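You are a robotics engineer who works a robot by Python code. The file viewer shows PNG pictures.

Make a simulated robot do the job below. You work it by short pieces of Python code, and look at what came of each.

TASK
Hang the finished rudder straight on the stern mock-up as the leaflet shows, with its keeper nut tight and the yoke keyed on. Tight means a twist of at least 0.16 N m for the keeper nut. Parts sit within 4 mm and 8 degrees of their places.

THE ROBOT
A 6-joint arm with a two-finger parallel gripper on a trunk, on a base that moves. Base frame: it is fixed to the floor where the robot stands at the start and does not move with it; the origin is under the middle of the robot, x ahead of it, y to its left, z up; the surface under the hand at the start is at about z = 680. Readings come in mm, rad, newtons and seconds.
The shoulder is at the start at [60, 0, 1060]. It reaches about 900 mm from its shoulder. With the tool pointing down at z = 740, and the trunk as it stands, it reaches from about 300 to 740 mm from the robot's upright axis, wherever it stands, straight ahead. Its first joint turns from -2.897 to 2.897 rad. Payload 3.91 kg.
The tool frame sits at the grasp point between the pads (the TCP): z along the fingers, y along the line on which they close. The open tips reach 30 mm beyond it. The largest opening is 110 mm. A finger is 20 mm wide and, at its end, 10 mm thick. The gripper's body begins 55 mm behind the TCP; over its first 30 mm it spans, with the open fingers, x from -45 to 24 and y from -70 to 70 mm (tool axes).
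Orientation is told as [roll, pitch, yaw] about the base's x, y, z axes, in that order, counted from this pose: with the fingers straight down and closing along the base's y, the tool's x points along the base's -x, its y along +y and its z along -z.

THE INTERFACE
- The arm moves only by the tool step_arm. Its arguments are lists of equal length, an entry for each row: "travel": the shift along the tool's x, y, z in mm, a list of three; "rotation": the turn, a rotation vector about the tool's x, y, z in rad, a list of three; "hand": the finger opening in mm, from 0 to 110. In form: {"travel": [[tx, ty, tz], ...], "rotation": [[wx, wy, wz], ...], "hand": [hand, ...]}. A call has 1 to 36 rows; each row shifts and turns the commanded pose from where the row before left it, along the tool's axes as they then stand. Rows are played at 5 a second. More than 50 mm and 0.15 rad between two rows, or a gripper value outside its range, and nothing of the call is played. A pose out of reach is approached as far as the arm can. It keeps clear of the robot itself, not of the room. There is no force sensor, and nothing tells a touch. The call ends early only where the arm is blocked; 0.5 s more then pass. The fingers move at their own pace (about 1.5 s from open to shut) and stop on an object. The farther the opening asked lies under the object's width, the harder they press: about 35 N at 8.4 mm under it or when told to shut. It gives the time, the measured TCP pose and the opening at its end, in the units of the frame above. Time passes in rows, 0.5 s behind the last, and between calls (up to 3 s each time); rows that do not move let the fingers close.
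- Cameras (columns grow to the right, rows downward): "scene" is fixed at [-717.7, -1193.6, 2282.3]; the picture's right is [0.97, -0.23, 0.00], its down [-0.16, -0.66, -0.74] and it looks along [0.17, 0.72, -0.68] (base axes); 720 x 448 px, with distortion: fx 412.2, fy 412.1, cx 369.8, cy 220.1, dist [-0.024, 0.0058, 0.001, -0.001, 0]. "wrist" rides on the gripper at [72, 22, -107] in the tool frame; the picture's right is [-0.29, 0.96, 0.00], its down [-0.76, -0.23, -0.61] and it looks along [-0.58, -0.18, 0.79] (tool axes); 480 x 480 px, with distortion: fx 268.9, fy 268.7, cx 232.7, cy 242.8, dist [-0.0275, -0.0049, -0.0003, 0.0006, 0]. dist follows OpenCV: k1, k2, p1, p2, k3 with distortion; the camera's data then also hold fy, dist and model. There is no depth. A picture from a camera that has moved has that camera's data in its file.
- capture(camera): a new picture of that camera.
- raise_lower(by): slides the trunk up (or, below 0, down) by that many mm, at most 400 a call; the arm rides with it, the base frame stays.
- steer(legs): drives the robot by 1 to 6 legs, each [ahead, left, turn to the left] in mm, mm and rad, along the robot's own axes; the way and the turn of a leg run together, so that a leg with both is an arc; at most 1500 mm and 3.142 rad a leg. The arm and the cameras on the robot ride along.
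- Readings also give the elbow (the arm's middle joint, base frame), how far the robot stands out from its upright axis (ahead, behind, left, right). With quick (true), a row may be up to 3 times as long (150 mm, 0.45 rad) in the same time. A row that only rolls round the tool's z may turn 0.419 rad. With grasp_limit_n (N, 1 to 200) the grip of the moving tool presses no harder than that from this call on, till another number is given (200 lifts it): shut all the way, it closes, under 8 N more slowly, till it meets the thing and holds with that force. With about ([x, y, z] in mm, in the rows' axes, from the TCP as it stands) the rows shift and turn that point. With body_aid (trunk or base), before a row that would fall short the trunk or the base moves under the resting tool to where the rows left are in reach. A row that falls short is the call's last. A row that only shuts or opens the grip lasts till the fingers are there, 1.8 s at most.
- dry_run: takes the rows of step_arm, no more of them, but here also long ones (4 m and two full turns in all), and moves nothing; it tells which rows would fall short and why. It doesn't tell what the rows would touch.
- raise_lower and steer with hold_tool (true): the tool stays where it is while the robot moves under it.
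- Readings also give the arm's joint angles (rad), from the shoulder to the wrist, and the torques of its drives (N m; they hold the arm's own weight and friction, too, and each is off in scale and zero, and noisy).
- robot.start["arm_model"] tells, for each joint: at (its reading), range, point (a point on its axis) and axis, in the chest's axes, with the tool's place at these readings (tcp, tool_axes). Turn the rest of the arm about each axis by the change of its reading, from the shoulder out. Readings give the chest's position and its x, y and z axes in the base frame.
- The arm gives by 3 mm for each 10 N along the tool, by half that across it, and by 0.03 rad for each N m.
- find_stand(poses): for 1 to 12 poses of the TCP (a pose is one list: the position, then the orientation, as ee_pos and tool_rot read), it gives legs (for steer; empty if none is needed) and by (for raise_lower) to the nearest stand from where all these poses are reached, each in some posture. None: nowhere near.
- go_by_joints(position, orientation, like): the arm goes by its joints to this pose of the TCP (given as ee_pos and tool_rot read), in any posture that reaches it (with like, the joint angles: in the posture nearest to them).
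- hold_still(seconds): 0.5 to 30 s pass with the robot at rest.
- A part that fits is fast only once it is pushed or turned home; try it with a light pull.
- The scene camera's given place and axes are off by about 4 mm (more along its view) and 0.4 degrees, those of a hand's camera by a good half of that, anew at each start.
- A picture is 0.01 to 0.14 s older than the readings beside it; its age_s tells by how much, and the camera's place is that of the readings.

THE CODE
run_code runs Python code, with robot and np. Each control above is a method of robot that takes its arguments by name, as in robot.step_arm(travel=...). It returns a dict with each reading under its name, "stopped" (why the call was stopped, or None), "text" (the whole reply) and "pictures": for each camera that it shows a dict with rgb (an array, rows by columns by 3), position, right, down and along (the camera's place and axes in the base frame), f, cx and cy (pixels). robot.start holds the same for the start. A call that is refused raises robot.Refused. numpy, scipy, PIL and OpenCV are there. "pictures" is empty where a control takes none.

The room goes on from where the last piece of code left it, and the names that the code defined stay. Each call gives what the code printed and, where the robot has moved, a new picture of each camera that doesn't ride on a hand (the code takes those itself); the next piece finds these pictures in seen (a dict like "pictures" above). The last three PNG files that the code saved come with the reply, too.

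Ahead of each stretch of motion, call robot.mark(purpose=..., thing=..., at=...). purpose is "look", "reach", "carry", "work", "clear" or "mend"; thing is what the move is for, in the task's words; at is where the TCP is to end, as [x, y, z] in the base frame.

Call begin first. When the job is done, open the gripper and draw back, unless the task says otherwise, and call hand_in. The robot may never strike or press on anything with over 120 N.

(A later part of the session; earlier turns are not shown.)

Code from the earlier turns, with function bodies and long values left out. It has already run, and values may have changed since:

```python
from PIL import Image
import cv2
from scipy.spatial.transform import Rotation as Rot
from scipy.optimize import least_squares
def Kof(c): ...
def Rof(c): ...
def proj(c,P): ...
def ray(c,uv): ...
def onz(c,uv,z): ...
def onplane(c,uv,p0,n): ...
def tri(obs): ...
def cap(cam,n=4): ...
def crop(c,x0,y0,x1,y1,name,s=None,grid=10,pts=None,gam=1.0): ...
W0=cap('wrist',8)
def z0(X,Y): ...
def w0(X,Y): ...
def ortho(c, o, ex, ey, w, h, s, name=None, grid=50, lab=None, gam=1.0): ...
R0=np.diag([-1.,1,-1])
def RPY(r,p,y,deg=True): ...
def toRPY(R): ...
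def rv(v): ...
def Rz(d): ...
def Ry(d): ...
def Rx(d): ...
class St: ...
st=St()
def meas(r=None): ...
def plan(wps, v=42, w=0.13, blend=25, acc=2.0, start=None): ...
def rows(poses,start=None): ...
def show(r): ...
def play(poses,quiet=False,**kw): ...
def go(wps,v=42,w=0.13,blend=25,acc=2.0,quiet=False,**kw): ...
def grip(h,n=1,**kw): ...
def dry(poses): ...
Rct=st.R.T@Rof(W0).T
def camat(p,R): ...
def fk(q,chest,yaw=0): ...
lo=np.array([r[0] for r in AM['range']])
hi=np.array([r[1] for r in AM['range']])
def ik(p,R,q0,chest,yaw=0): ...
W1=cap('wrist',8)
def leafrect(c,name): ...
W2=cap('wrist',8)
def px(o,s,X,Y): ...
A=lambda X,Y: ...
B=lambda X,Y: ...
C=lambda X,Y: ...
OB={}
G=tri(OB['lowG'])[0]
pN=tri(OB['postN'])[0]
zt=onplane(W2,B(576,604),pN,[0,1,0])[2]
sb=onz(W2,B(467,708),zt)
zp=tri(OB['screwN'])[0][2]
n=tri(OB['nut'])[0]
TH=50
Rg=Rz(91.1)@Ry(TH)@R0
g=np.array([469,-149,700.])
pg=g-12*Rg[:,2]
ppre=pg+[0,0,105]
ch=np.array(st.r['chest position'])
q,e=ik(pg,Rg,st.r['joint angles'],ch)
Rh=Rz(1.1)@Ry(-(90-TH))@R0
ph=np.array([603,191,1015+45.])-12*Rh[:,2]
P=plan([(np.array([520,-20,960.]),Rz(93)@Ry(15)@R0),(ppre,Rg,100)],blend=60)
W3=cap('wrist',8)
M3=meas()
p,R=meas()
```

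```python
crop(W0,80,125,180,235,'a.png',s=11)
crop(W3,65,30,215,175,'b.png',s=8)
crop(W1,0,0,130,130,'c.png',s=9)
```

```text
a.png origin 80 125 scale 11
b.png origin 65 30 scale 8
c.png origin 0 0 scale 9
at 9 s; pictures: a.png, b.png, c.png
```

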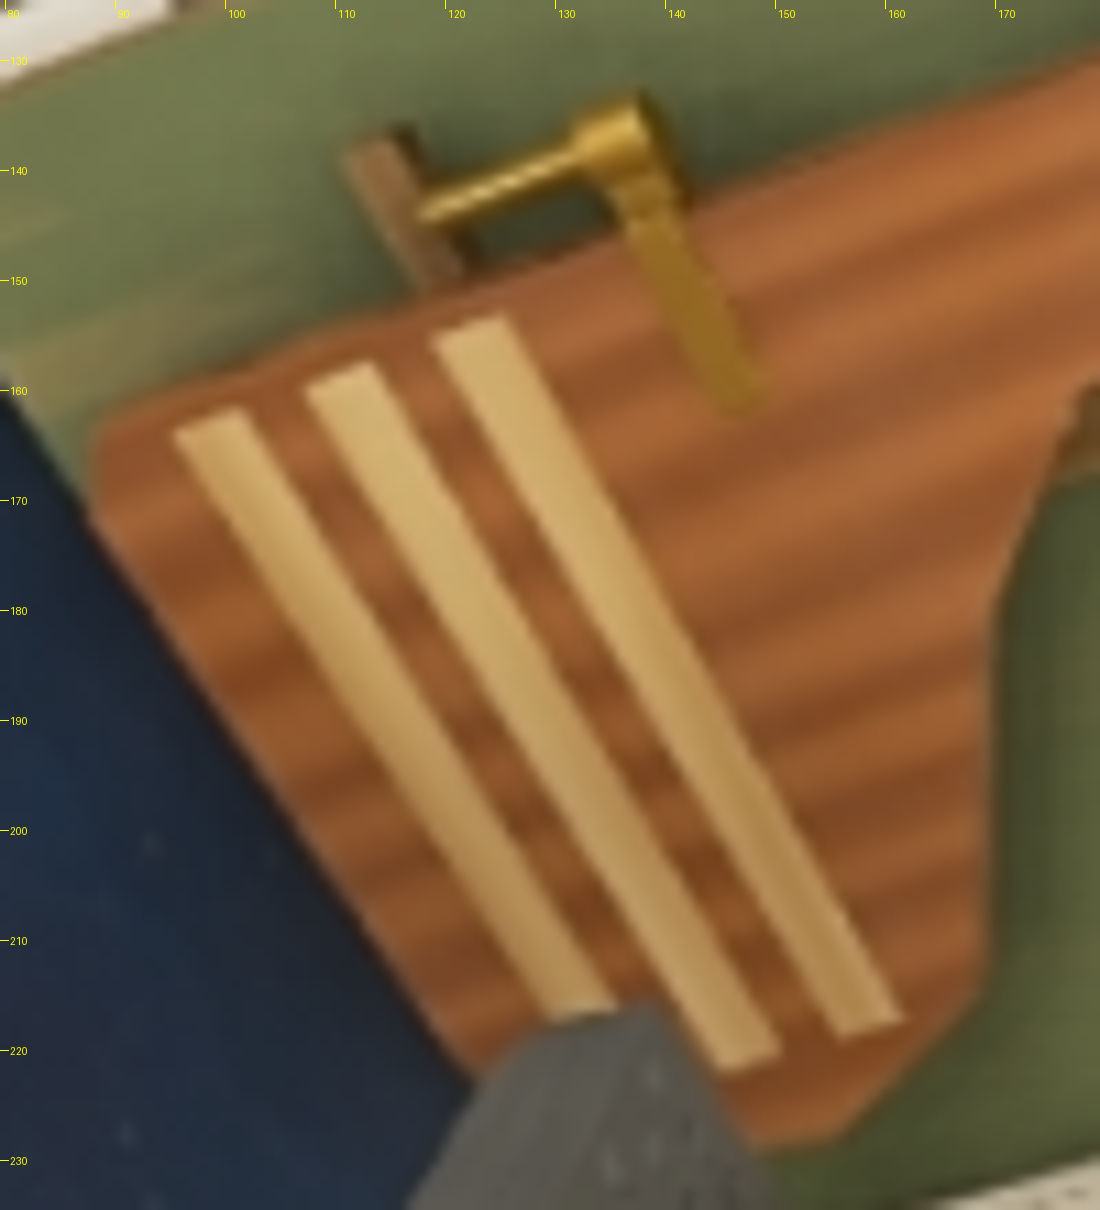

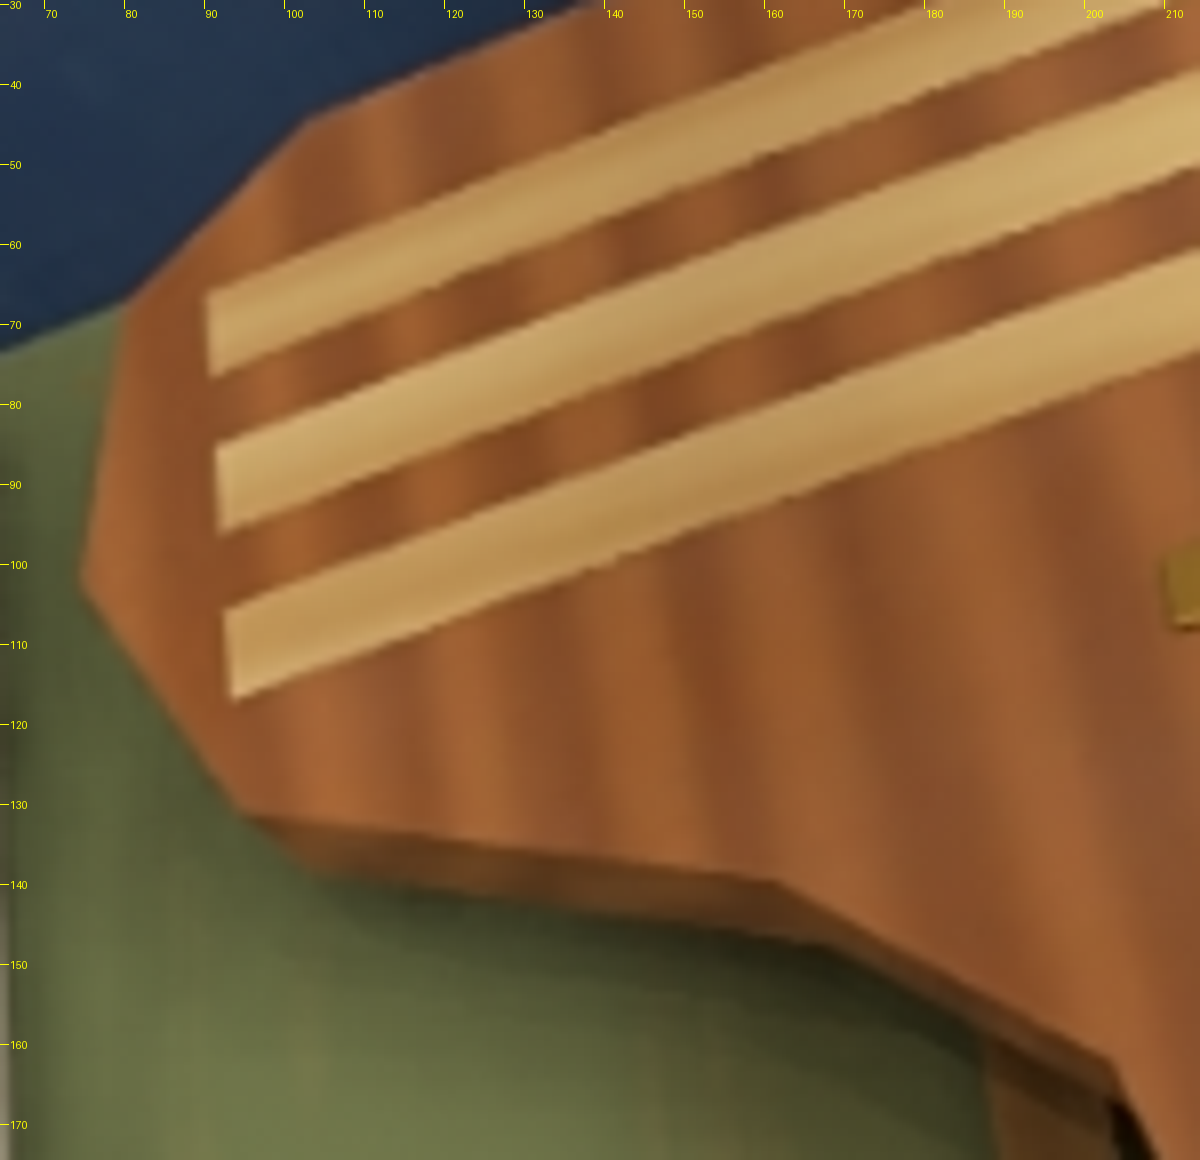

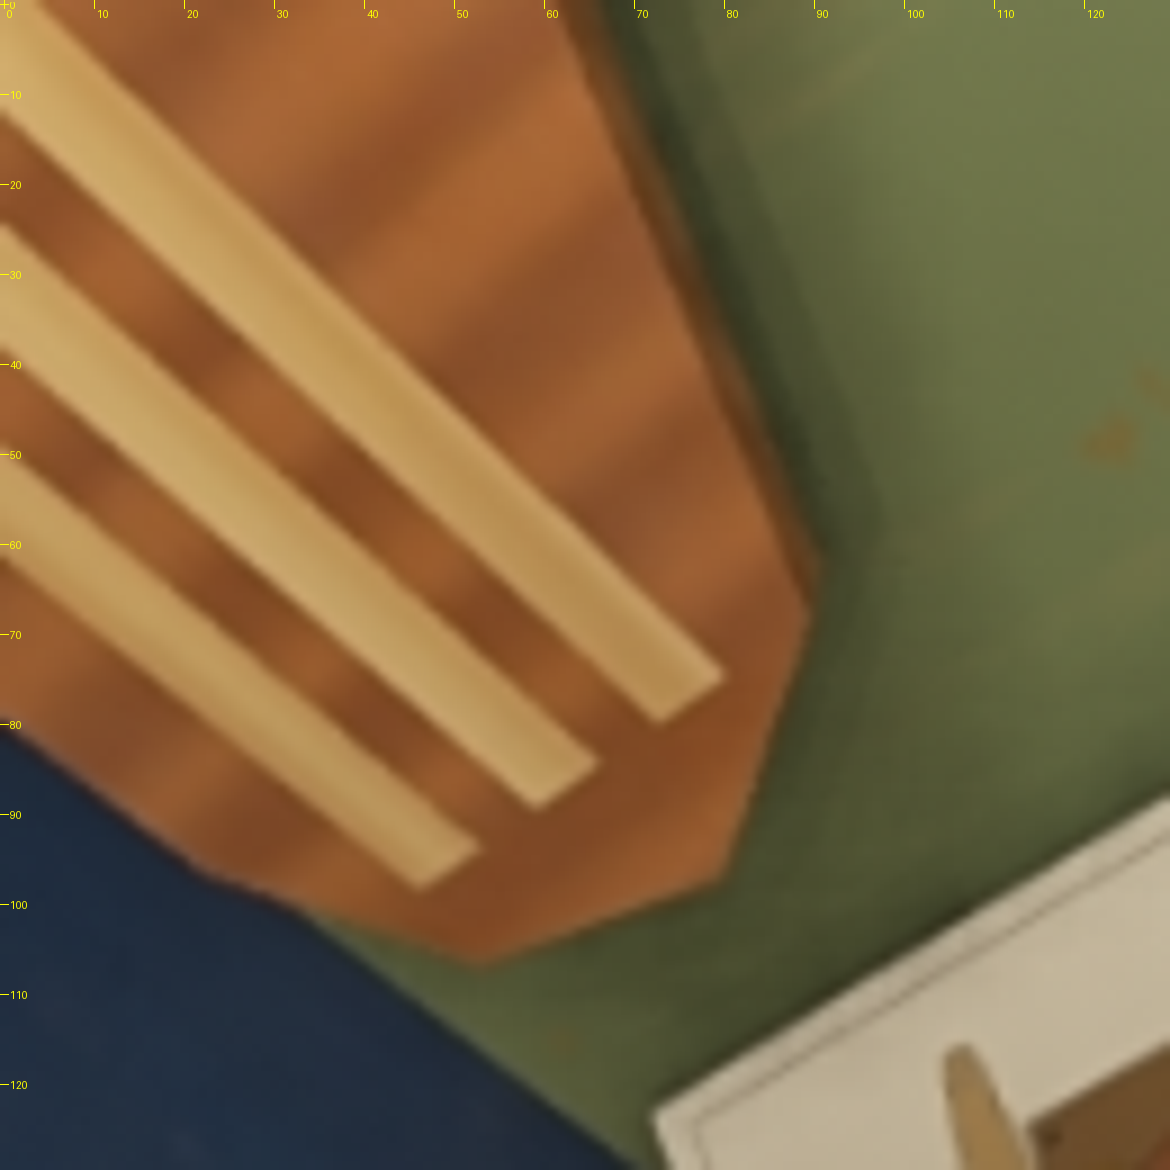

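```python
PIC={'W0':W0,'W1':W1,'W2':W2,'W3':W3}
OBS={}
def add(n,*o): OBS.setdefault(n,[]).extend(o)
for k,v in OB.items(): add(k,('W2',v[0][1]),('W0',v[1][1]))
a3=lambda X,Y:('W3',px((190,165),9,X,Y));b3=lambda X,Y:('W3',px((180,0),10,X,Y));c3=lambda X,Y:('W3',px((65,30),8,X,Y))
a0=lambda X,Y:('W0',px((170,95),12,X,Y));b0=lambda X,Y:('W0',px((80,125),11,X,Y));a1=lambda X,Y:('W1',px((0,0),9,X,Y))
add('s1',b3(409,150),b0(171,433));add('s2',b3(434,258),b0(241,405));add('s3',b3(458,346),b0(303,388));add('s4',b3(485,457),b0(372,360));add('s5',b3(507,553),b0(431,339));add('s6',b3(536,669),b0(503,313))
add('t1',c3(205,294),a1(420,890));add('t2',c3(210,379),a1(482,849));add('t3',c3(215,447),a1(537,811),b0(723,1075));add('t4',c3(220,537),a1(601,762),b0(783,1053));add('t5',c3(223,611),a1(660,724),b0(843,1042));add('t6',c3(230,703),a1(727,677),b0(906,1019))
add('v1',c3(79,585),a1(722,877),b0(835,1142));add('v2',c3(242,813),a1(808,610));add('v3',c3(125,302),a1(484,967))
add('v4',c3(778,881),b0(997,595));add('v5',c3(1112,1058),a0(100,790));add('v6',a3(314,368),a0(318,645))
add('ustrapA',a3(409,549),a0(424,572));add('ustrapB',a3(432,657),a0(492,551))
add('ustrapC',a3(785,452),a0(339,347));add('ustrapD',a3(811,562),a0(408,323))
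add('utip',a3(850,178),a0(149,313));add('ltip',b3(714,594),b0(417,218))
add('restscrew',a3(216,1089),a0(751,641));add('bar1',a3(1154,832),a0(527,72));add('bar2',b3(825,535),b0(339,152))
add('yokeF',('W1',(479-182/2.5+.5,479-1178/2.5+.5)),('W2',w0(112,53)))
GROUPS=[['s1','s2','s3','s4','s5','s6','t1','t2','t3','t4','t5','t6','v1','v2','v3','v4','v5','v6'],['screwN','screwF'],['plateN','plateF','postN','postF'],['bar1','bar2'],['utip','ltip'],['ustrapA','ustrapB','ustrapC','ustrapD']]
def corr(c,m,d=np.zeros(6)):
    Rw=Rof(c).T  # cam->world
    c2=dict(c);Rw2=rv(d[3:])@Rw@rv(m[3:]);c2['position']=c['position']+Rw@m[:3]+d[:3];c2['right'],c2['down'],c2['along']=Rw2.T;return c2
def BA(OBS,GROUPS,extra=None,sp=0.6,sr=0.0017,verbose=True):
    pn=[k for k in PIC if any(o[0]==k for v in OBS.values() for o in v)];names=list(OBS)
    X0=[tri([(PIC[k],np.array(uv)) for k,uv in OBS[n]])[0] for n in names]
    idx={k:[(i,uv) for i,n in enumerate(names) for kk,uv in OBS[n] if kk==k] for k in pn}
    def unpack(x): return x[:6],x[6:6+6*len(pn)].reshape(-1,6),x[6+6*len(pn):].reshape(-1,3)
    def f(x):
        m,D,X=unpack(x);r=[m[:3]/1.8,m[3:]/0.003,(D[:,:3]/sp).ravel(),(D[:,3:]/sr).ravel()]
        for j,k in enumerate(pn):
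            c=corr(PIC[k],m,D[j]);r.append(((proj(c,X[[i for i,_ in idx[k]]])-np.array([uv for _,uv in idx[k]]))/0.35).ravel())
        for g in GROUPS:
            z=np.array([X[names.index(n),2] for n in g]);r.append((z-z.mean())/0.3)
        if extra: r.append(np.atleast_1d(extra(m,dict(zip(names,X)))))
        return np.concatenate(r)
    s=least_squares(f,np.r_[np.zeros(6+6*len(pn)),np.ravel(X0)],x_scale='jac',loss='soft_l1',f_scale=2)
    m,D,X=unpack(s.x);cov=np.linalg.inv(s.jac.T@s.jac);sd=np.sqrt(np.diag(cov));sm,sD,sX=unpack(sd)
    CC={k:corr(PIC[k],m,D[j]) for j,k in enumerate(pn)}
    if verbose:
        print('mount',m[:3],np.degrees(m[3:]),'sd',sm[:3],np.degrees(sm[3:]),'cost',s.cost,len(s.fun)-len(s.x))
        for j,k in enumerate(pn): print(k,D[j,:3],np.degrees(D[j,3:]))
        for i,n in enumerate(names):
            if verbose is True or n in verbose: print(n,X[i],'sd',sX[i],'res',np.round([np.linalg.norm(proj(CC[k],X[i])[0]-uv) for k,uv in OBS[n]],1))
    return m,CC,dict(zip(names,X))
mnt,CC,PT=BA(OBS,GROUPS)
CT=dict(W0);CT['position']=np.array([72,21,-106.5]);CT['right'],CT['down'],CT['along']=Rct.T
def tips(w): return [[sx*10,sy*(w/2+t),30] for sx in(1,-1) for sy in (1,-1) for t in (0,10)]
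crop(W2,110,195,180,265,'a.png',pts=proj(corr(CT,mnt),tips(109.9)),grid=5)
crop(W2,315,145,385,215,'b.png',pts=proj(corr(CT,mnt),tips(109.9)),grid=5)
```

```text
mount [ 0.66  0.1  -1.4 ] [-0.07  0.01  0.12] sd [0.95 0.93 0.98] [0.11 0.1  0.11] cost 30.46802438424866 79
W0 [-0.   -0.11  0.2 ] [-0.01 -0.03 -0.04]
W1 [0.08 0.1  0.01] [ 0.01 -0.02 -0.02]
W2 [-0.15 -0.12 -0.22] [-0.03  0.03  0.02]
W3 [0.07 0.12 0.02] [0.01 0.02 0.03]
screwN [547.24 234.61 700.18] sd [1.17 1.98 4.02] res [0.  0.1]
screwF [656.46 235.92 700.16] sd [1.68 2.13 4.03] res [0.1 0.2]
plateN [532.57 219.23 700.42] sd [1.12 1.76 3.83] res [0.  0.1]
plateF [670.45 221.13 700.43] sd [1.72 1.93 3.85] res [0.1 0.2]
plateNb [533.49 220.53 683.14] sd [1.14 1.84 4.07] res [0.1 0.1]
postN [589.7  241.77 700.44] sd [1.31 1.99 3.84] res [0.1 0.2]
postF [613.5  242.25 700.41] sd [1.41 2.02 3.85] res [0.1 0.2]
lowG [601.39 224.94 843.34] sd [1.28 2.05 3.01] res [0.1 0.2]
nut [756.44 300.82 698.38] sd [3.62 4.4  6.54] res [0.1 0.1]
s1 [ 458.15 -424.96  708.09] sd [0.97 1.54 1.67] res [0.1 0.1]
s2 [ 457.89 -408.22  708.06] sd [0.96 1.49 1.67] res [0.2 0.3]
s3 [ 457.66 -394.59  708.13] sd [0.95 1.44 1.67] res [0.1 0.2]
s4 [ 457.27 -378.39  708.1 ] sd [0.93 1.4  1.67] res [0.  0.1]
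s5 [ 457.15 -364.89  708.09] sd [0.92 1.36 1.67] res [0.1 0.1]
s6 [ 456.8  -348.84  708.1 ] sd [0.91 1.31 1.67] res [0.  0.1]
t1 [ 627.82 -421.87  708.16] sd [1.3  1.51 1.68] res [0.2 0.2]
t2 [ 627.7  -405.56  708.08] sd [1.28 1.45 1.68] res [0.2 0.2]
t3 [ 627.42 -392.08  708.09] sd [1.26 1.37 1.68] res [0.2 0.1 0.1]
t4 [ 626.8  -375.45  708.08] sd [1.25 1.32 1.68] res [0.2 0.1 0.3]
t5 [ 626.95 -361.72  708.12] sd [1.24 1.28 1.68] res [0.1 0.1 0.3]
t6 [ 626.45 -345.53  708.08] sd [1.23 1.23 1.68] res [0.1 0.3 0.2]
v1 [ 651.67 -376.    708.14] sd [1.33 1.33 1.68] res [0.1 0.1 0.2]
v2 [ 625.01 -326.07  708.13] sd [1.22 1.18 1.67] res [0.1 0.1]
v3 [ 642.87 -426.6   708.12] sd [1.35 1.54 1.68] res [0.4 0.5]
v4 [ 545.09 -287.46  708.21] sd [1.08 1.17 1.68] res [0.5 3.3]
v5 [ 504.87 -249.21  708.16] sd [0.94 1.02 1.68] res [0.2 0.5]
v6 [ 491.96 -199.8   708.09] sd [0.92 0.9  1.68] res [0.2 0.5]
ustrapA [ 485.41 -177.95  709.18] sd [1.08 1.13 3.08] res [0.1 0.3]
ustrapB [ 485.16 -166.33  709.2 ] sd [1.08 1.04 3.08] res [0.1 0.3]
ustrapC [ 446.96 -178.82  709.18] sd [0.87 1.15 3.07] res [0.1 0.2]
ustrapD [ 446.83 -167.23  709.19] sd [0.88 1.05 3.07] res [0.1 0.2]
utip [ 434.26 -209.07  699.83] sd [0.85 1.03 2.07] res [0.1 0.2]
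ltip [ 436.87 -359.42  699.86] sd [0.9  1.7  2.04] res [0.  0.1]
restscrew [ 517.69 -129.72  695.8 ] sd [10.19  3.38 34.89] res [0.1 0.2]
bar1 [ 419.67 -137.34  690.71] sd [0.87 0.84 2.08] res [0.1 0.2]
bar2 [ 423.02 -371.97  690.73] sd [0.92 1.72 2.05] res [0.1 0.2]
yokeF [763.97 119.21 704.52] sd [3.16 2.01 5.51] res [0. 0.]
a.png origin 110 195 scale 17
b.png origin 315 145 scale 17
at 9 s; pictures: a.png, b.png
```

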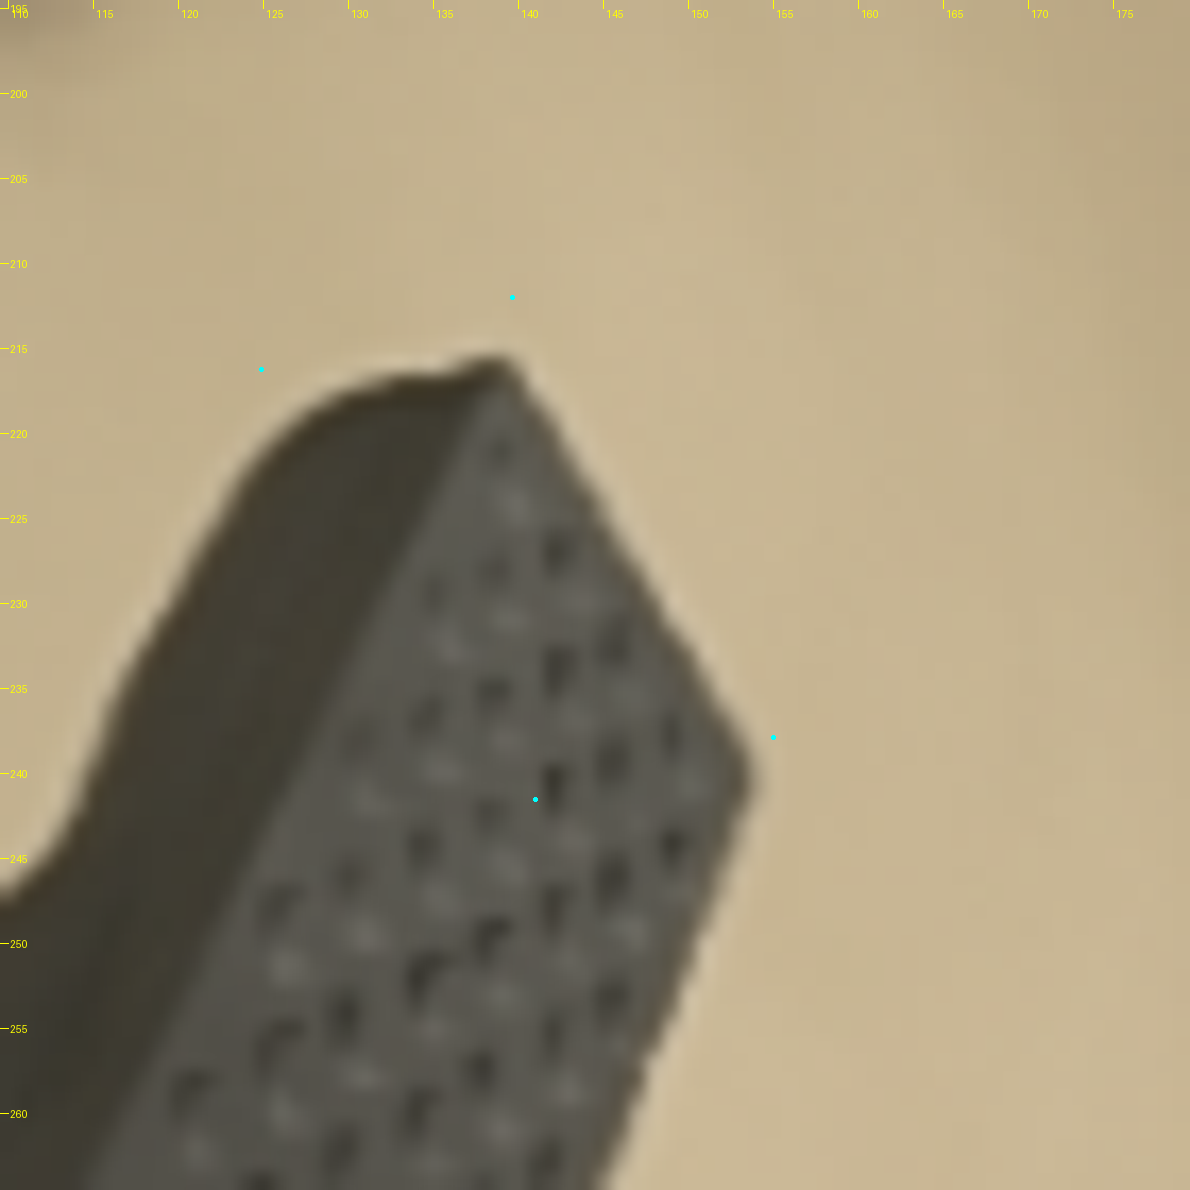

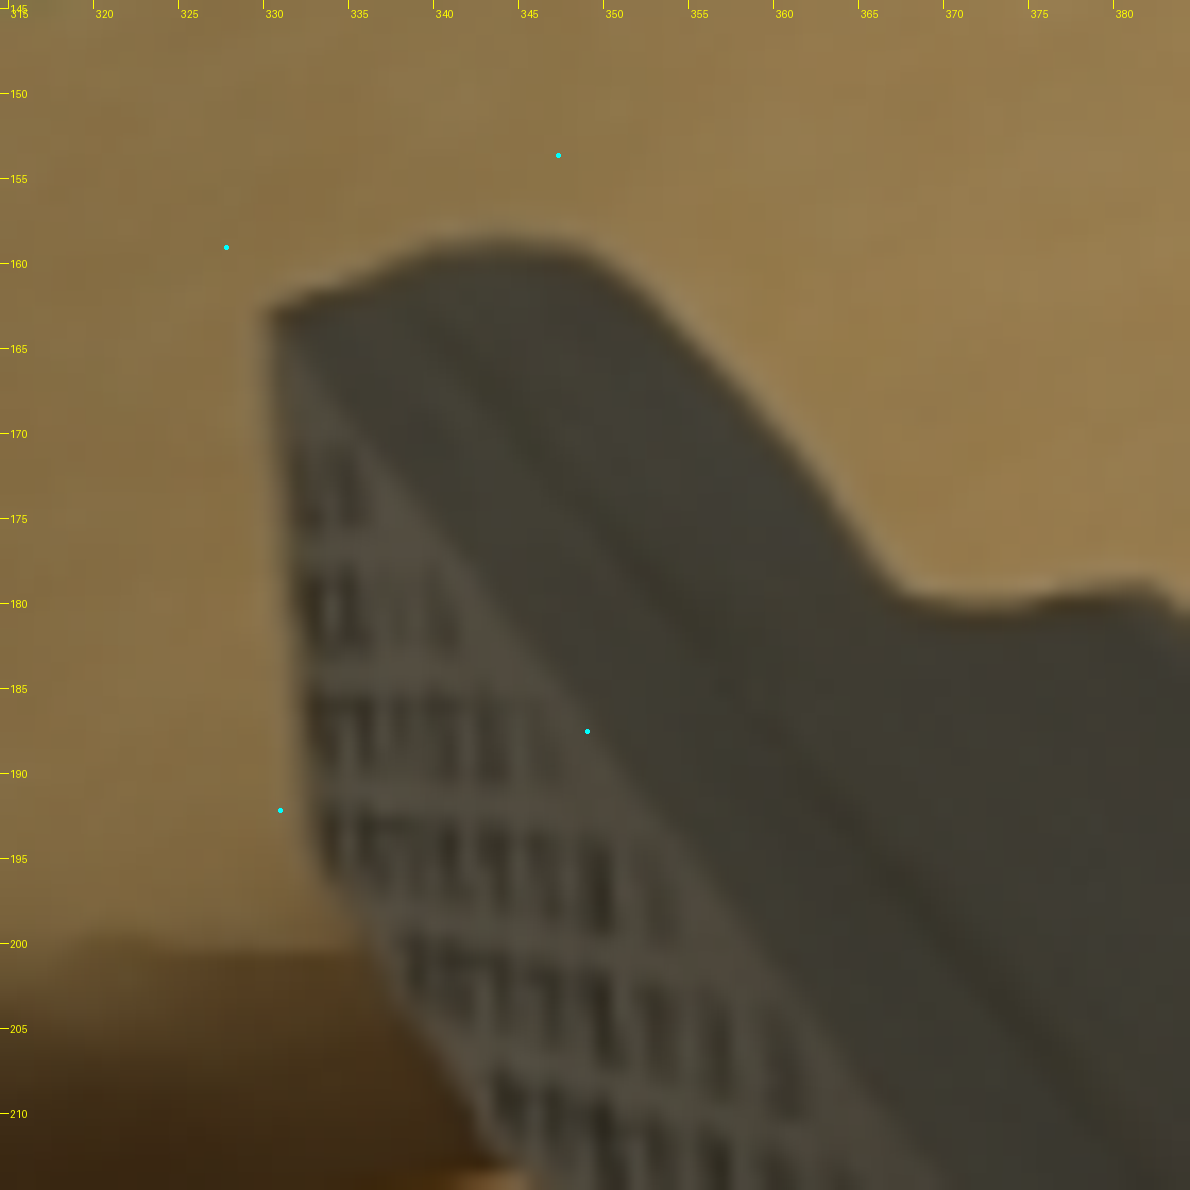

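```python
def ik(p,R,q0,chest,yaw=0):
    J=[0,1,3,4,5,6]
    def full(x): q=np.zeros(7);q[J]=x;return q
    def f(x):
        a,B,_=fk(full(x),chest,yaw);return np.r_[a-p,200*Rot.from_matrix(B@R.T).as_rotvec()]
    s=least_squares(f,np.clip(np.array(q0,float)[J],lo[J]+1e-4,hi[J]-1e-4),bounds=(lo[J],hi[J]),max_nfev=100,diff_step=None,jac='3-point');return full(s.x),np.linalg.norm(s.fun)
print(ik(pg,Rg,st.r['joint angles'],ch), fk(st.r['joint angles'],ch)[0]-meas()[0])
c=CC['W3'];zt=708.1
for n,o in [('lead',a3(897,970)),('lead',a3(815,600)),('lead',a3(750,380)),('lead',a3(664,5)),('lead',b3(724,1195)),('lead',b3(590,630)),('lead end',b3(438,43)),('foot',b3(288,18)),('trail',a3(452,1068)),('trail',a3(380,700))]: print(n,onz(c,o[1],zt))
v2=PT['v2'];print('thick',onplane(c,c3(315,873)[1],v2,[0,1,0]),onplane(c,c3(831,947)[1],onz(c,c3(778,881)[1],zt),[0,1,0]))
b=onz(c,b3(840,614)[1],690.7);print('bar2',b,onplane(c,b3(850,695)[1],b,[0,1,0]))
for o in [a3(883,888),a3(428,990),a3(2,1082)]: print('bar1',onz(c,o[1],691.5))
print('uhead',[onz(c,o[1],700) for o in [a3(1016,535),a3(990,408),a3(948,551)]])
print('lhead',[onz(c,o[1],700) for o in [b3(816,992)]])
c=CC['W0']
for n,o in [('shoulder',a0(770,200)),('shoulder',a0(846,466)),('tenon',a0(783,238)),('tenon',a0(840,436)),('top',a0(1090,158)),('top',a0(1130,305)),('hole',a0(900,265)),('hole',a0(978,245)),('hole',a0(998,312)),('hole',a0(920,339))]: print(n,onz(c,o[1],707))
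for k,(p,R) in [('W3',M3)]: print(np.degrees(Rot.from_matrix(Rof(W3).T@Rct.T@R.T).as_rotvec()),np.degrees(Rot.from_matrix(Rof(W3).T@Rct.T@st.R.T).as_rotvec()))
```

```text
(array([-0.04,  1.35,  0.  ,  1.54, -1.34,  0.91, -0.33]), np.float64(1.6554739124012263e-13)) [0.38 0.31 1.83]
lead [ 447.32 -127.28  708.1 ]
lead [ 447.26 -163.79  708.1 ]
lead [ 448.75 -187.19  708.1 ]
lead [ 448.94 -229.18  708.1 ]
lead [ 449.88 -280.41  708.1 ]
lead [ 450.47 -351.42  708.1 ]
lead end [ 452.37 -439.11  708.1 ]
foot [ 468.55 -451.47  708.1 ]
trail [ 490.58 -126.27  708.1 ]
trail [ 491.19 -163.5   708.1 ]
thick [ 624.95 -326.07  692.58] [ 545.71 -288.14  691.78]
bar2 [ 423.67 -360.97  690.7 ] [ 423.74 -360.97  679.51]
bar1 [ 446.83 -137.09  691.5 ]
bar1 [ 494.65 -136.05  691.5 ]
bar1 [ 542.37 -135.33  691.5 ]
uhead [array([ 426.68, -167.78,  700.  ]), array([ 426.17, -181.2 ,  700.  ]), array([ 433.44, -167.7 ,  700.  ])]
lhead [array([ 436.33, -306.59,  700.  ])]
shoulder [ 446.67 -104.4   707.  ]
shoulder [ 490.55 -104.14  707.  ]
tenon [ 452.81 -104.03  707.  ]
tenon [ 485.53 -103.76  707.  ]
top [455.64 -53.2  707.  ]
top [479.37 -52.1  707.  ]
hole [462.37 -86.84 707.  ]
hole [463.12 -73.81 707.  ]
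hole [474.11 -73.26 707.  ]
hole [474.45 -86.73 707.  ]
[ 0.05  0.09 -0.01] [ 0.02  0.39 -0.14]
at 9 s; pictures: none, as the robot has not moved
```

```python
LOG=[(W0,(np.array(robot.start['ee_pos']),RPY(*robot.start['tool_rot'],deg=False))),(W3,M3)]
tct=np.array([71.9,21.1,-106.5])
def toolfromcam(c):
    R=Rof(c).T@Rct.T; return c['position']-R@tct,R
def best(c):
    p1,R1=meas();p2,R2=toolfromcam(c)
    return (p1+p2)/2,Rot.from_matrix([R1,R2]).mean().as_matrix()
def shot(name,n=6,sync=False):
    c=cap('wrist',n);PIC[name]=c;p,R=meas();c['meas']=(p,R);c['cmd']=(st.p.copy(),st.R.copy());c['grip']=st.r['grip_width'];p2,R2=toolfromcam(c);LOG.append((c,(p,R)))
    print(name,'cam-tool',p2,'-cmd',p2-st.p,np.degrees(Rot.from_matrix(R2@st.R.T).as_rotvec()),'| read-cmd',p-st.p,np.degrees(Rot.from_matrix(R@st.R.T).as_rotvec()))
    if sync: st.p,st.R=best(c)
    return c
def full(c,name,pts=None): 
    crop(c,0,0,480,330,name,s=3,grid=20,pts=pts)
st.p,st.R=best(W3)
Rg=Rz(91.0)@Ry(TH)@R0
g=np.array([469.2,-146.2,700.]); pg=g-17*Rg[:,2]
go([(pg+[0,0,28],Rg,72)],v=30)
W4=shot('W4')
full(W4,'a.png',proj(corr(W4,mnt),[PT[k] for k in ['ustrapA','ustrapB','ustrapC','ustrapD','utip','v6','v5','bar1','t6','v2']]))
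crop(W4,210,140,370,290,'b.png',s=8)
```

```text
t 10.2 stopped None pos [ 467.7 -131.5  737. ] err [-1.27  1.68 -1.93] rot err(deg) [0.1  0.   0.44] grip 72.0
  q [-0.061, 1.257, 0.0, 1.599, -1.302, 0.915, -0.365] tq [0.27, -19.11, 0.32, -0.53, -0.4, 0.82, 0.07] chest [1.5, 1.1, 1061.0]
W4 cam-tool [ 467.73 -131.32  737.91] -cmd [-1.24  1.86 -1.02] [0.2  0.09 0.36] | read-cmd [-1.27  1.68 -1.93] [0.1  0.   0.44]
a.png origin 0 0 scale 3
b.png origin 210 140 scale 8
at 10 s; pictures: scene, a.png, b.png
```

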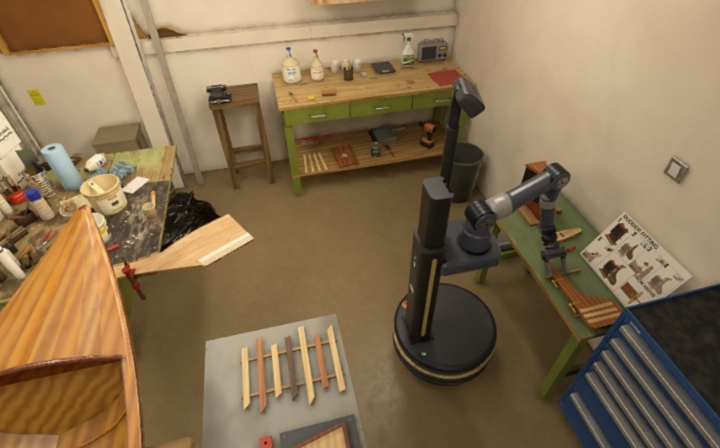

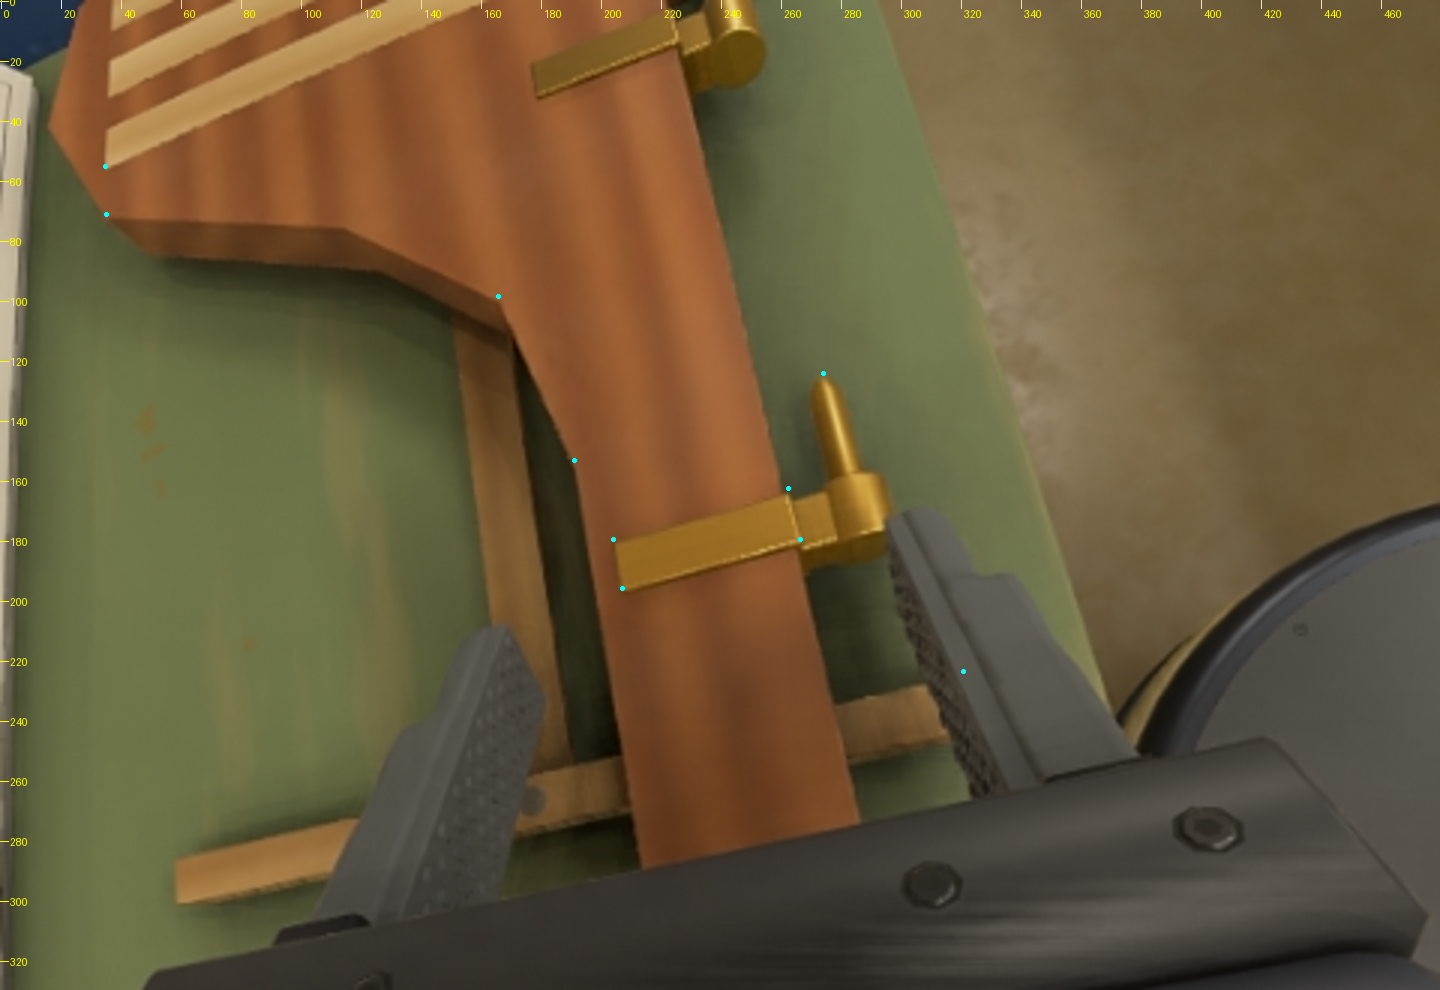

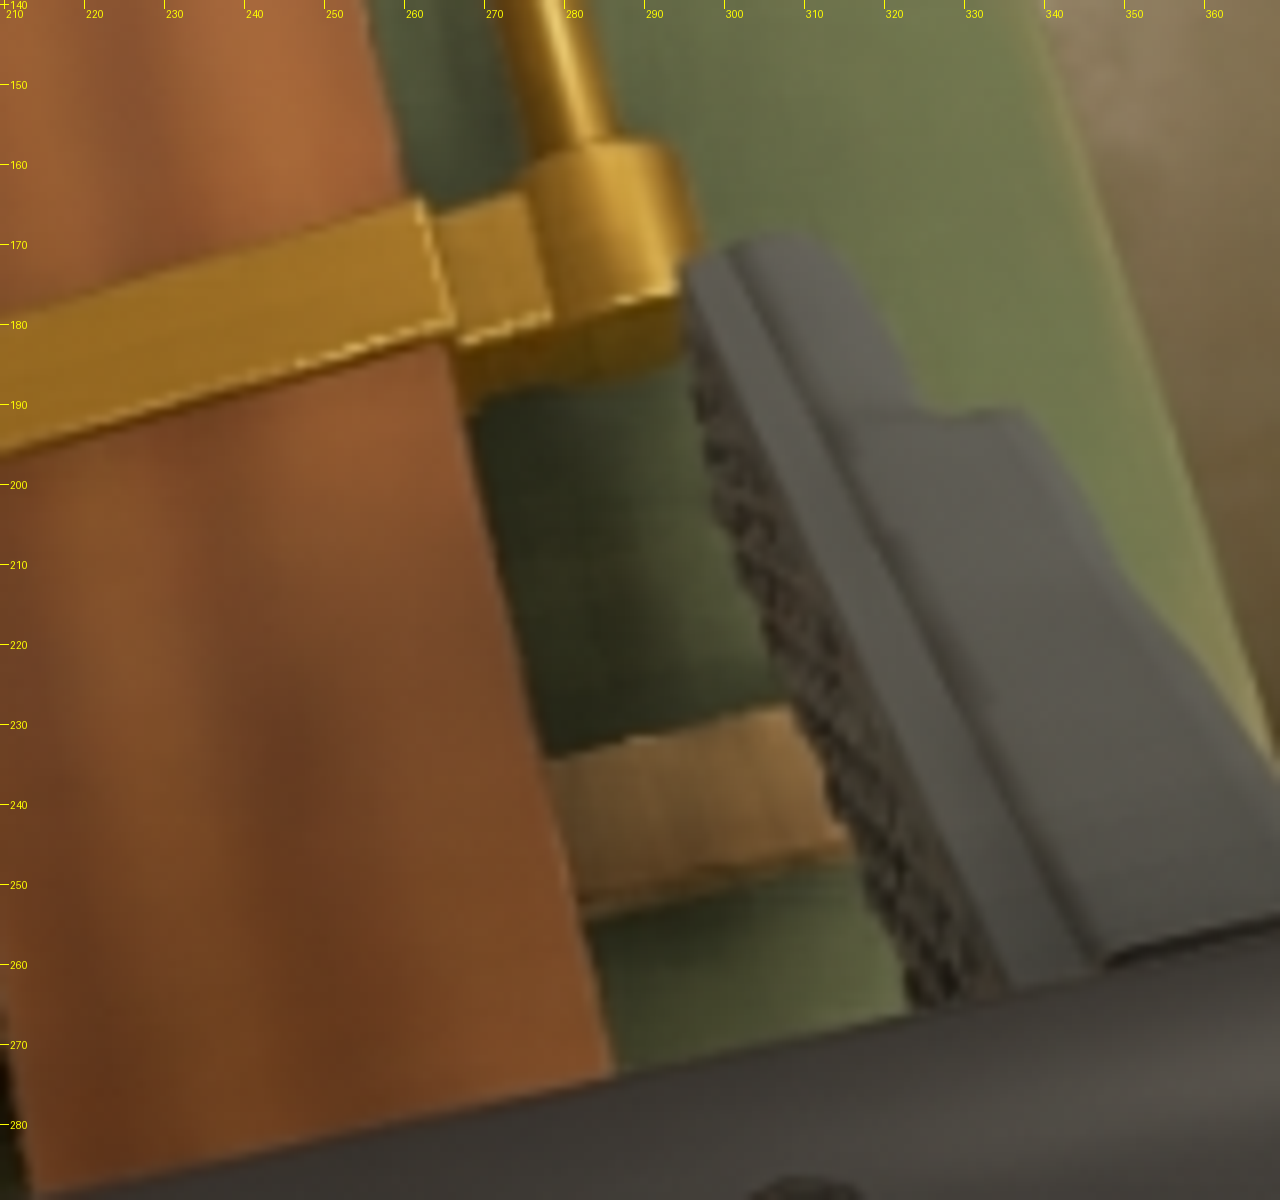

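```python
# restore the tracker to the true commanded pose (the earlier offset was only a settling error)
ps,Rs=best(W3) if False else ((M3[0]+toolfromcam(W3)[0])/2,Rot.from_matrix([M3[1],toolfromcam(W3)[1]]).mean().as_matrix())
po,Ro=P[-1][:2]
st.p=po+Ro@Rs.T@(st.p-ps); st.R=Ro@Rs.T@st.R
print('cmd',st.p,'read-cmd',meas()[0]-st.p,np.degrees(Rot.from_matrix(meas()[1]@st.R.T).as_rotvec()))
def patch(c,P,ex,ey,r,s):
    u=np.arange(-int(r*s),int(r*s)+1)/s;U,V=np.meshgrid(u,u)
    uv=proj(c,(P+U[...,None]*np.array(ex)+V[...,None]*np.array(ey)).reshape(-1,3)).reshape(U.shape+(2,)).astype(np.float32)
    return cv2.remap(c['rgb'].astype(np.float32),uv[...,0],uv[...,1],cv2.INTER_CUBIC,borderMode=cv2.BORDER_REPLICATE)
def match(cr,uvr,cn,P,ex=(1,0,0),ey=(0,1,0),r=5,srch=3,s=5):
    ex=np.array(ex,float);ey=np.array(ey,float);Pr=onplane(cr,uvr,P,np.cross(ex,ey))
    T=patch(cr,Pr,ex,ey,r,s);I=patch(cn,P,ex,ey,r+srch,s)
    M=cv2.matchTemplate(I,T,cv2.TM_CCOEFF_NORMED);_,mx,_,(i,j)=cv2.minMaxLoc(M)
    def sub(a,b,c): return 0.5*(a-c)/(a-2*b+c)
    di=sub(*M[j,i-1:i+2]) if 0<i<M.shape[1]-1 else 0;dj=sub(*M[j-1:j+2,i]) if 0<j<M.shape[0]-1 else 0
    o=(M.shape[0]-1)/2
    return proj(cn,P+ex*(i+di-o)/s+ey*(j+dj-o)/s)[0],mx
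c4=corr(W4,mnt)
for n in ['t3','t4','t5','t6','ustrapA','ustrapB']:
    uvr=[uv for k,uv in OBS[n] if k=='W3'][0]
    uv,mx=match(CC['W3'],uvr,c4,PT[n],r=4);print(n,uv,mx,uv-proj(c4,PT[n])[0]);add(n,('W4',uv))
f4=lambda X,Y:('W4',px((0,0),3,X,Y));b4=lambda X,Y:('W4',px((210,140),8,X,Y))
add('v1',f4(48,126));add('v2',f4(107,217));add('v4',f4(344,228));add('v5',f4(499,298));add('utip',f4(824,375));add('restscrew',f4(531,801))
add('ustrapC',b4(421,197));add('ustrapD',b4(456,322))
OBS['v4']=[o for o in OBS['v4'] if o[0]!='W0']
add('lstrapA',b3(301,999),f4(531,65));add('lstrapB',b3(317,1087),f4(537,98));GROUPS[5]+=['lstrapA','lstrapB']
add('bar1far',a0(869,1128),f4(175,860));GROUPS[3].append('bar1far')
# finger-tip corners in the tool frame
TIP=[((139.2,215.3),1,-1,109.9),((154.1,240.2),-1,-1,109.9),((330.0,162.6),1,1,109.9),((333.2,195.8),-1,1,109.9),(b4(681,263)[1],1,1,72.0),(f4(506,625)[1],1,-1,72.0),(f4(547,700)[1],-1,-1,72.0)]
CT['position']=tct
def extra(m,X):
    return [(X['plateNb'][2]-680)/1.5]
mnt,CC,PT=BA(OBS,GROUPS,extra,verbose=['ustrapA','ustrapB','ustrapC','ustrapD','utip','ltip','bar1','restscrew','s1','t6','lowG','nut','plateNb','v5'])
ct=corr(CT,mnt)
for uv,sx,sy,w in TIP: print(sx,sy,w,onplane(ct,uv,[0,0,30],[0,0,1]),onplane(ct,uv,[0,sy*w/2,0],[0,1,0]))
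```

```text
cmd [ 468.25 -130.66  736.88] read-cmd [-0.55 -0.84  0.12] [0.09 0.34 0.32]
t3 [36.14 19.81] 0.996770441532135 [-0.14  0.79]
t4 [35.5 32.6] 0.992554783821106 [-0.44  1.3 ]
t5 [34.98 42.82] 0.9909061193466187 [-0.11  0.73]
t6 [34.44 56.22] 0.9933636784553528 [-0.36  1.12]
ustrapA [204.56 180.95] 0.959290623664856 [0.41 1.73]
ustrapB [207.36 197.07] 0.9354484677314758 [0.27 1.4 ]
mount [ 0.57 -0.33 -1.09] [-0.07  0.03  0.1 ] sd [0.85 0.77 0.94] [0.1  0.09 0.1 ] cost 18.05495854140782 112
W0 [ 0.   -0.12  0.23] [-0.02 -0.03 -0.  ]
W1 [ 0.09  0.09 -0.02] [ 0.02 -0.02 -0.02]
W2 [-0.08 -0.1  -0.28] [-0.03  0.02  0.01]
W3 [0.08 0.36 0.12] [0.05 0.02 0.04]
W4 [-0.09 -0.23 -0.1 ] [-0.03 -0.01 -0.04]
plateNb [533.64 221.77 680.31] sd [1.09 1.18 1.41] res [0.1 0.1]
lowG [601.71 226.02 841.61] sd [1.19 1.72 2.19] res [0.2 0.2]
nut [757.94 303.   695.11] sd [3.06 3.73 5.25] res [0.1 0.1]
s1 [ 458.32 -424.9   707.84] sd [0.9  1.28 1.27] res [0.  0.1]
t6 [ 626.57 -345.36  707.85] sd [1.08 1.02 1.27] res [0.1 0.3 0.2 0.1]
v5 [ 504.8  -249.45  707.95] sd [0.84 0.87 1.27] res [0.1 0.7 0.2]
ustrapA [ 485.55 -178.15  707.92] sd [0.84 0.76 1.45] res [0.1 0.3 0.2]
ustrapB [ 485.32 -166.62  707.98] sd [0.85 0.73 1.46] res [0.1 0.4 0. ]
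ustrapC [ 447.21 -179.1   707.94] sd [0.78 0.77 1.45] res [0.3 0.1 0.2]
ustrapD [ 446.79 -167.86  708.04] sd [0.78 0.75 1.46] res [0.2 0.4 0.3]
utip [ 434.18 -208.98  700.32] sd [0.77 0.9  1.54] res [0.3 0.1 0.1]
ltip [ 437.   -358.82  700.31] sd [0.84 1.36 1.54] res [0. 0.]
restscrew [ 519.27 -130.12  690.38] sd [1.31 0.77 2.92] res [0.2 0.2 0.1]
bar1 [ 419.66 -137.42  690.61] sd [0.81 0.75 1.6 ] res [0.1 0.2]
1 -1 109.9 [  8.28 -55.97  30.  ] [  9.12 -54.95  28.2 ]
-1 -1 109.9 [-11.19 -55.99  30.  ] [-10.07 -54.95  28.17]
1 1 109.9 [ 8.04 55.82 30.  ] [ 9.69 54.95 26.48]
-1 1 109.9 [-12.31  55.94  30.  ] [-9.82 54.95 25.99]
1 1 72.0 [ 8.   37.09 30.  ] [12.66 36.   20.12]
1 -1 72.0 [  7.84 -37.16  30.  ] [  9.11 -36.    27.31]
-1 -1 72.0 [-11.05 -36.67  30.  ] [-10.09 -36.    28.43]
at 10 s; pictures: none, as the robot has not moved
```

```python
Rg=Rz(90.75)@Ry(TH)@R0
g=np.array([469.6,-146.0,700.3]); pg=g-16.5*Rg[:,2]
go([(pg,Rg,56)],v=14)
W5=shot('W5')
full(W5,'a.png',proj(corr(W5,mnt),[PT[k] for k in ['ustrapA','ustrapB','ustrapC','ustrapD','utip','v6','v5','bar1','t6','v2']]))
```

```text
t 11.9 stopped None pos [ 469.  -133.1  712.7] err [-0.43  0.26  1.79] rot err(deg) [-0.08  0.15  0.35] grip 60.8
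  q [-0.058, 1.326, 0.0, 1.548, -1.314, 0.911, -0.344] tq [0.15, -19.2, 0.53, -0.54, -0.37, 0.96, 0.04] chest [1.5, 1.1, 1061.0]
W5 cam-tool [ 467.61 -133.69  712.96] -cmd [-1.82 -0.33  2.05] [0.01 0.26 0.18] | read-cmd [-0.43  0.26  1.79] [-0.08  0.15  0.35]
a.png origin 0 0 scale 3
at 12 s; pictures: scene, a.png
```

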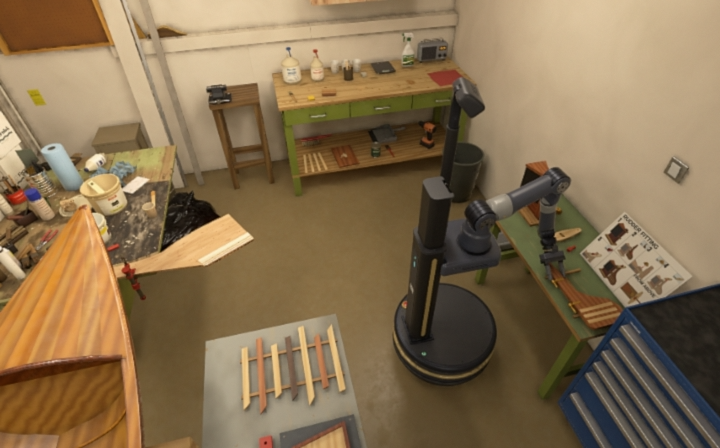

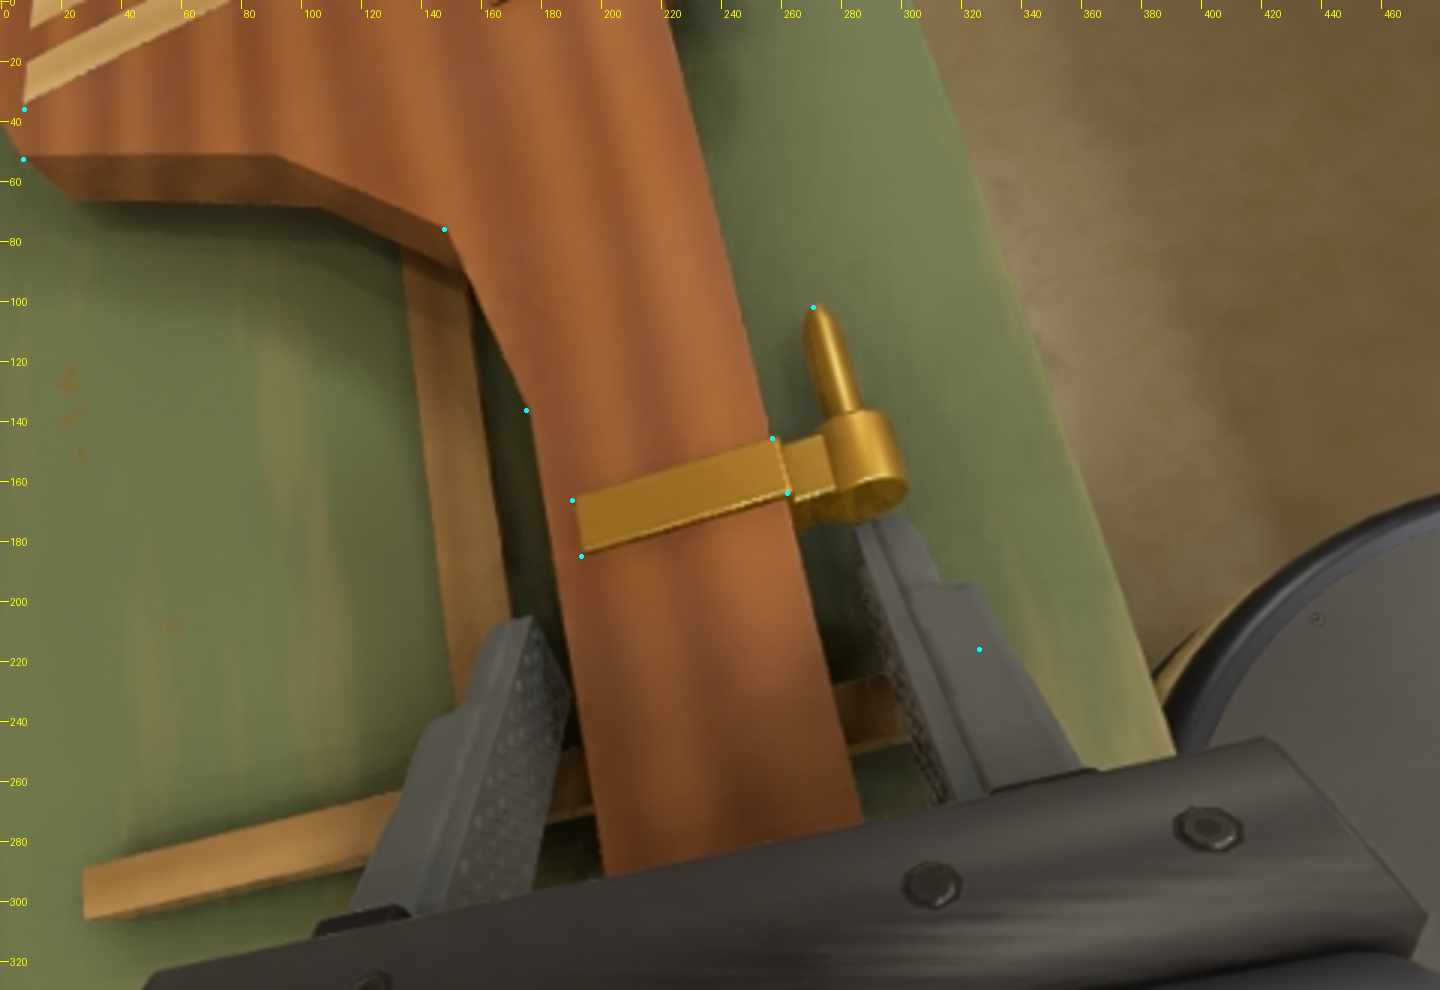

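```python
play([(pg+[0.4,0,-1.3],Rg,56),(pg+[0.4,0,-1.3],Rg,0),(pg+[0.4,0,-1.3],Rg,0)])
W6=shot('W6')
full(W6,'a.png',proj(corr(W6,mnt),[PT[k] for k in ['ustrapA','ustrapB','ustrapC','ustrapD','utip','v6','v5','bar1','t6','v2']]))
```

```text
t 13.1 stopped None pos [ 469.3 -133.   711.6] err [-0.53  0.36  1.99] rot err(deg) [-0.08  0.26  0.33] grip 43.6
  q [-0.058, 1.332, 0.0, 1.543, -1.314, 0.915, -0.346] tq [-1.18, -17.69, 0.65, -0.59, -0.06, 0.61, 0.05] chest [1.5, 1.0, 1061.1]
W6 cam-tool [ 468.71 -132.8   710.42] -cmd [-1.12  0.56  0.81] [0.03 0.35 0.34] | read-cmd [-0.53  0.36  1.99] [-0.08  0.26  0.33]
a.png origin 0 0 scale 3
at 13 s; pictures: scene, a.png
```

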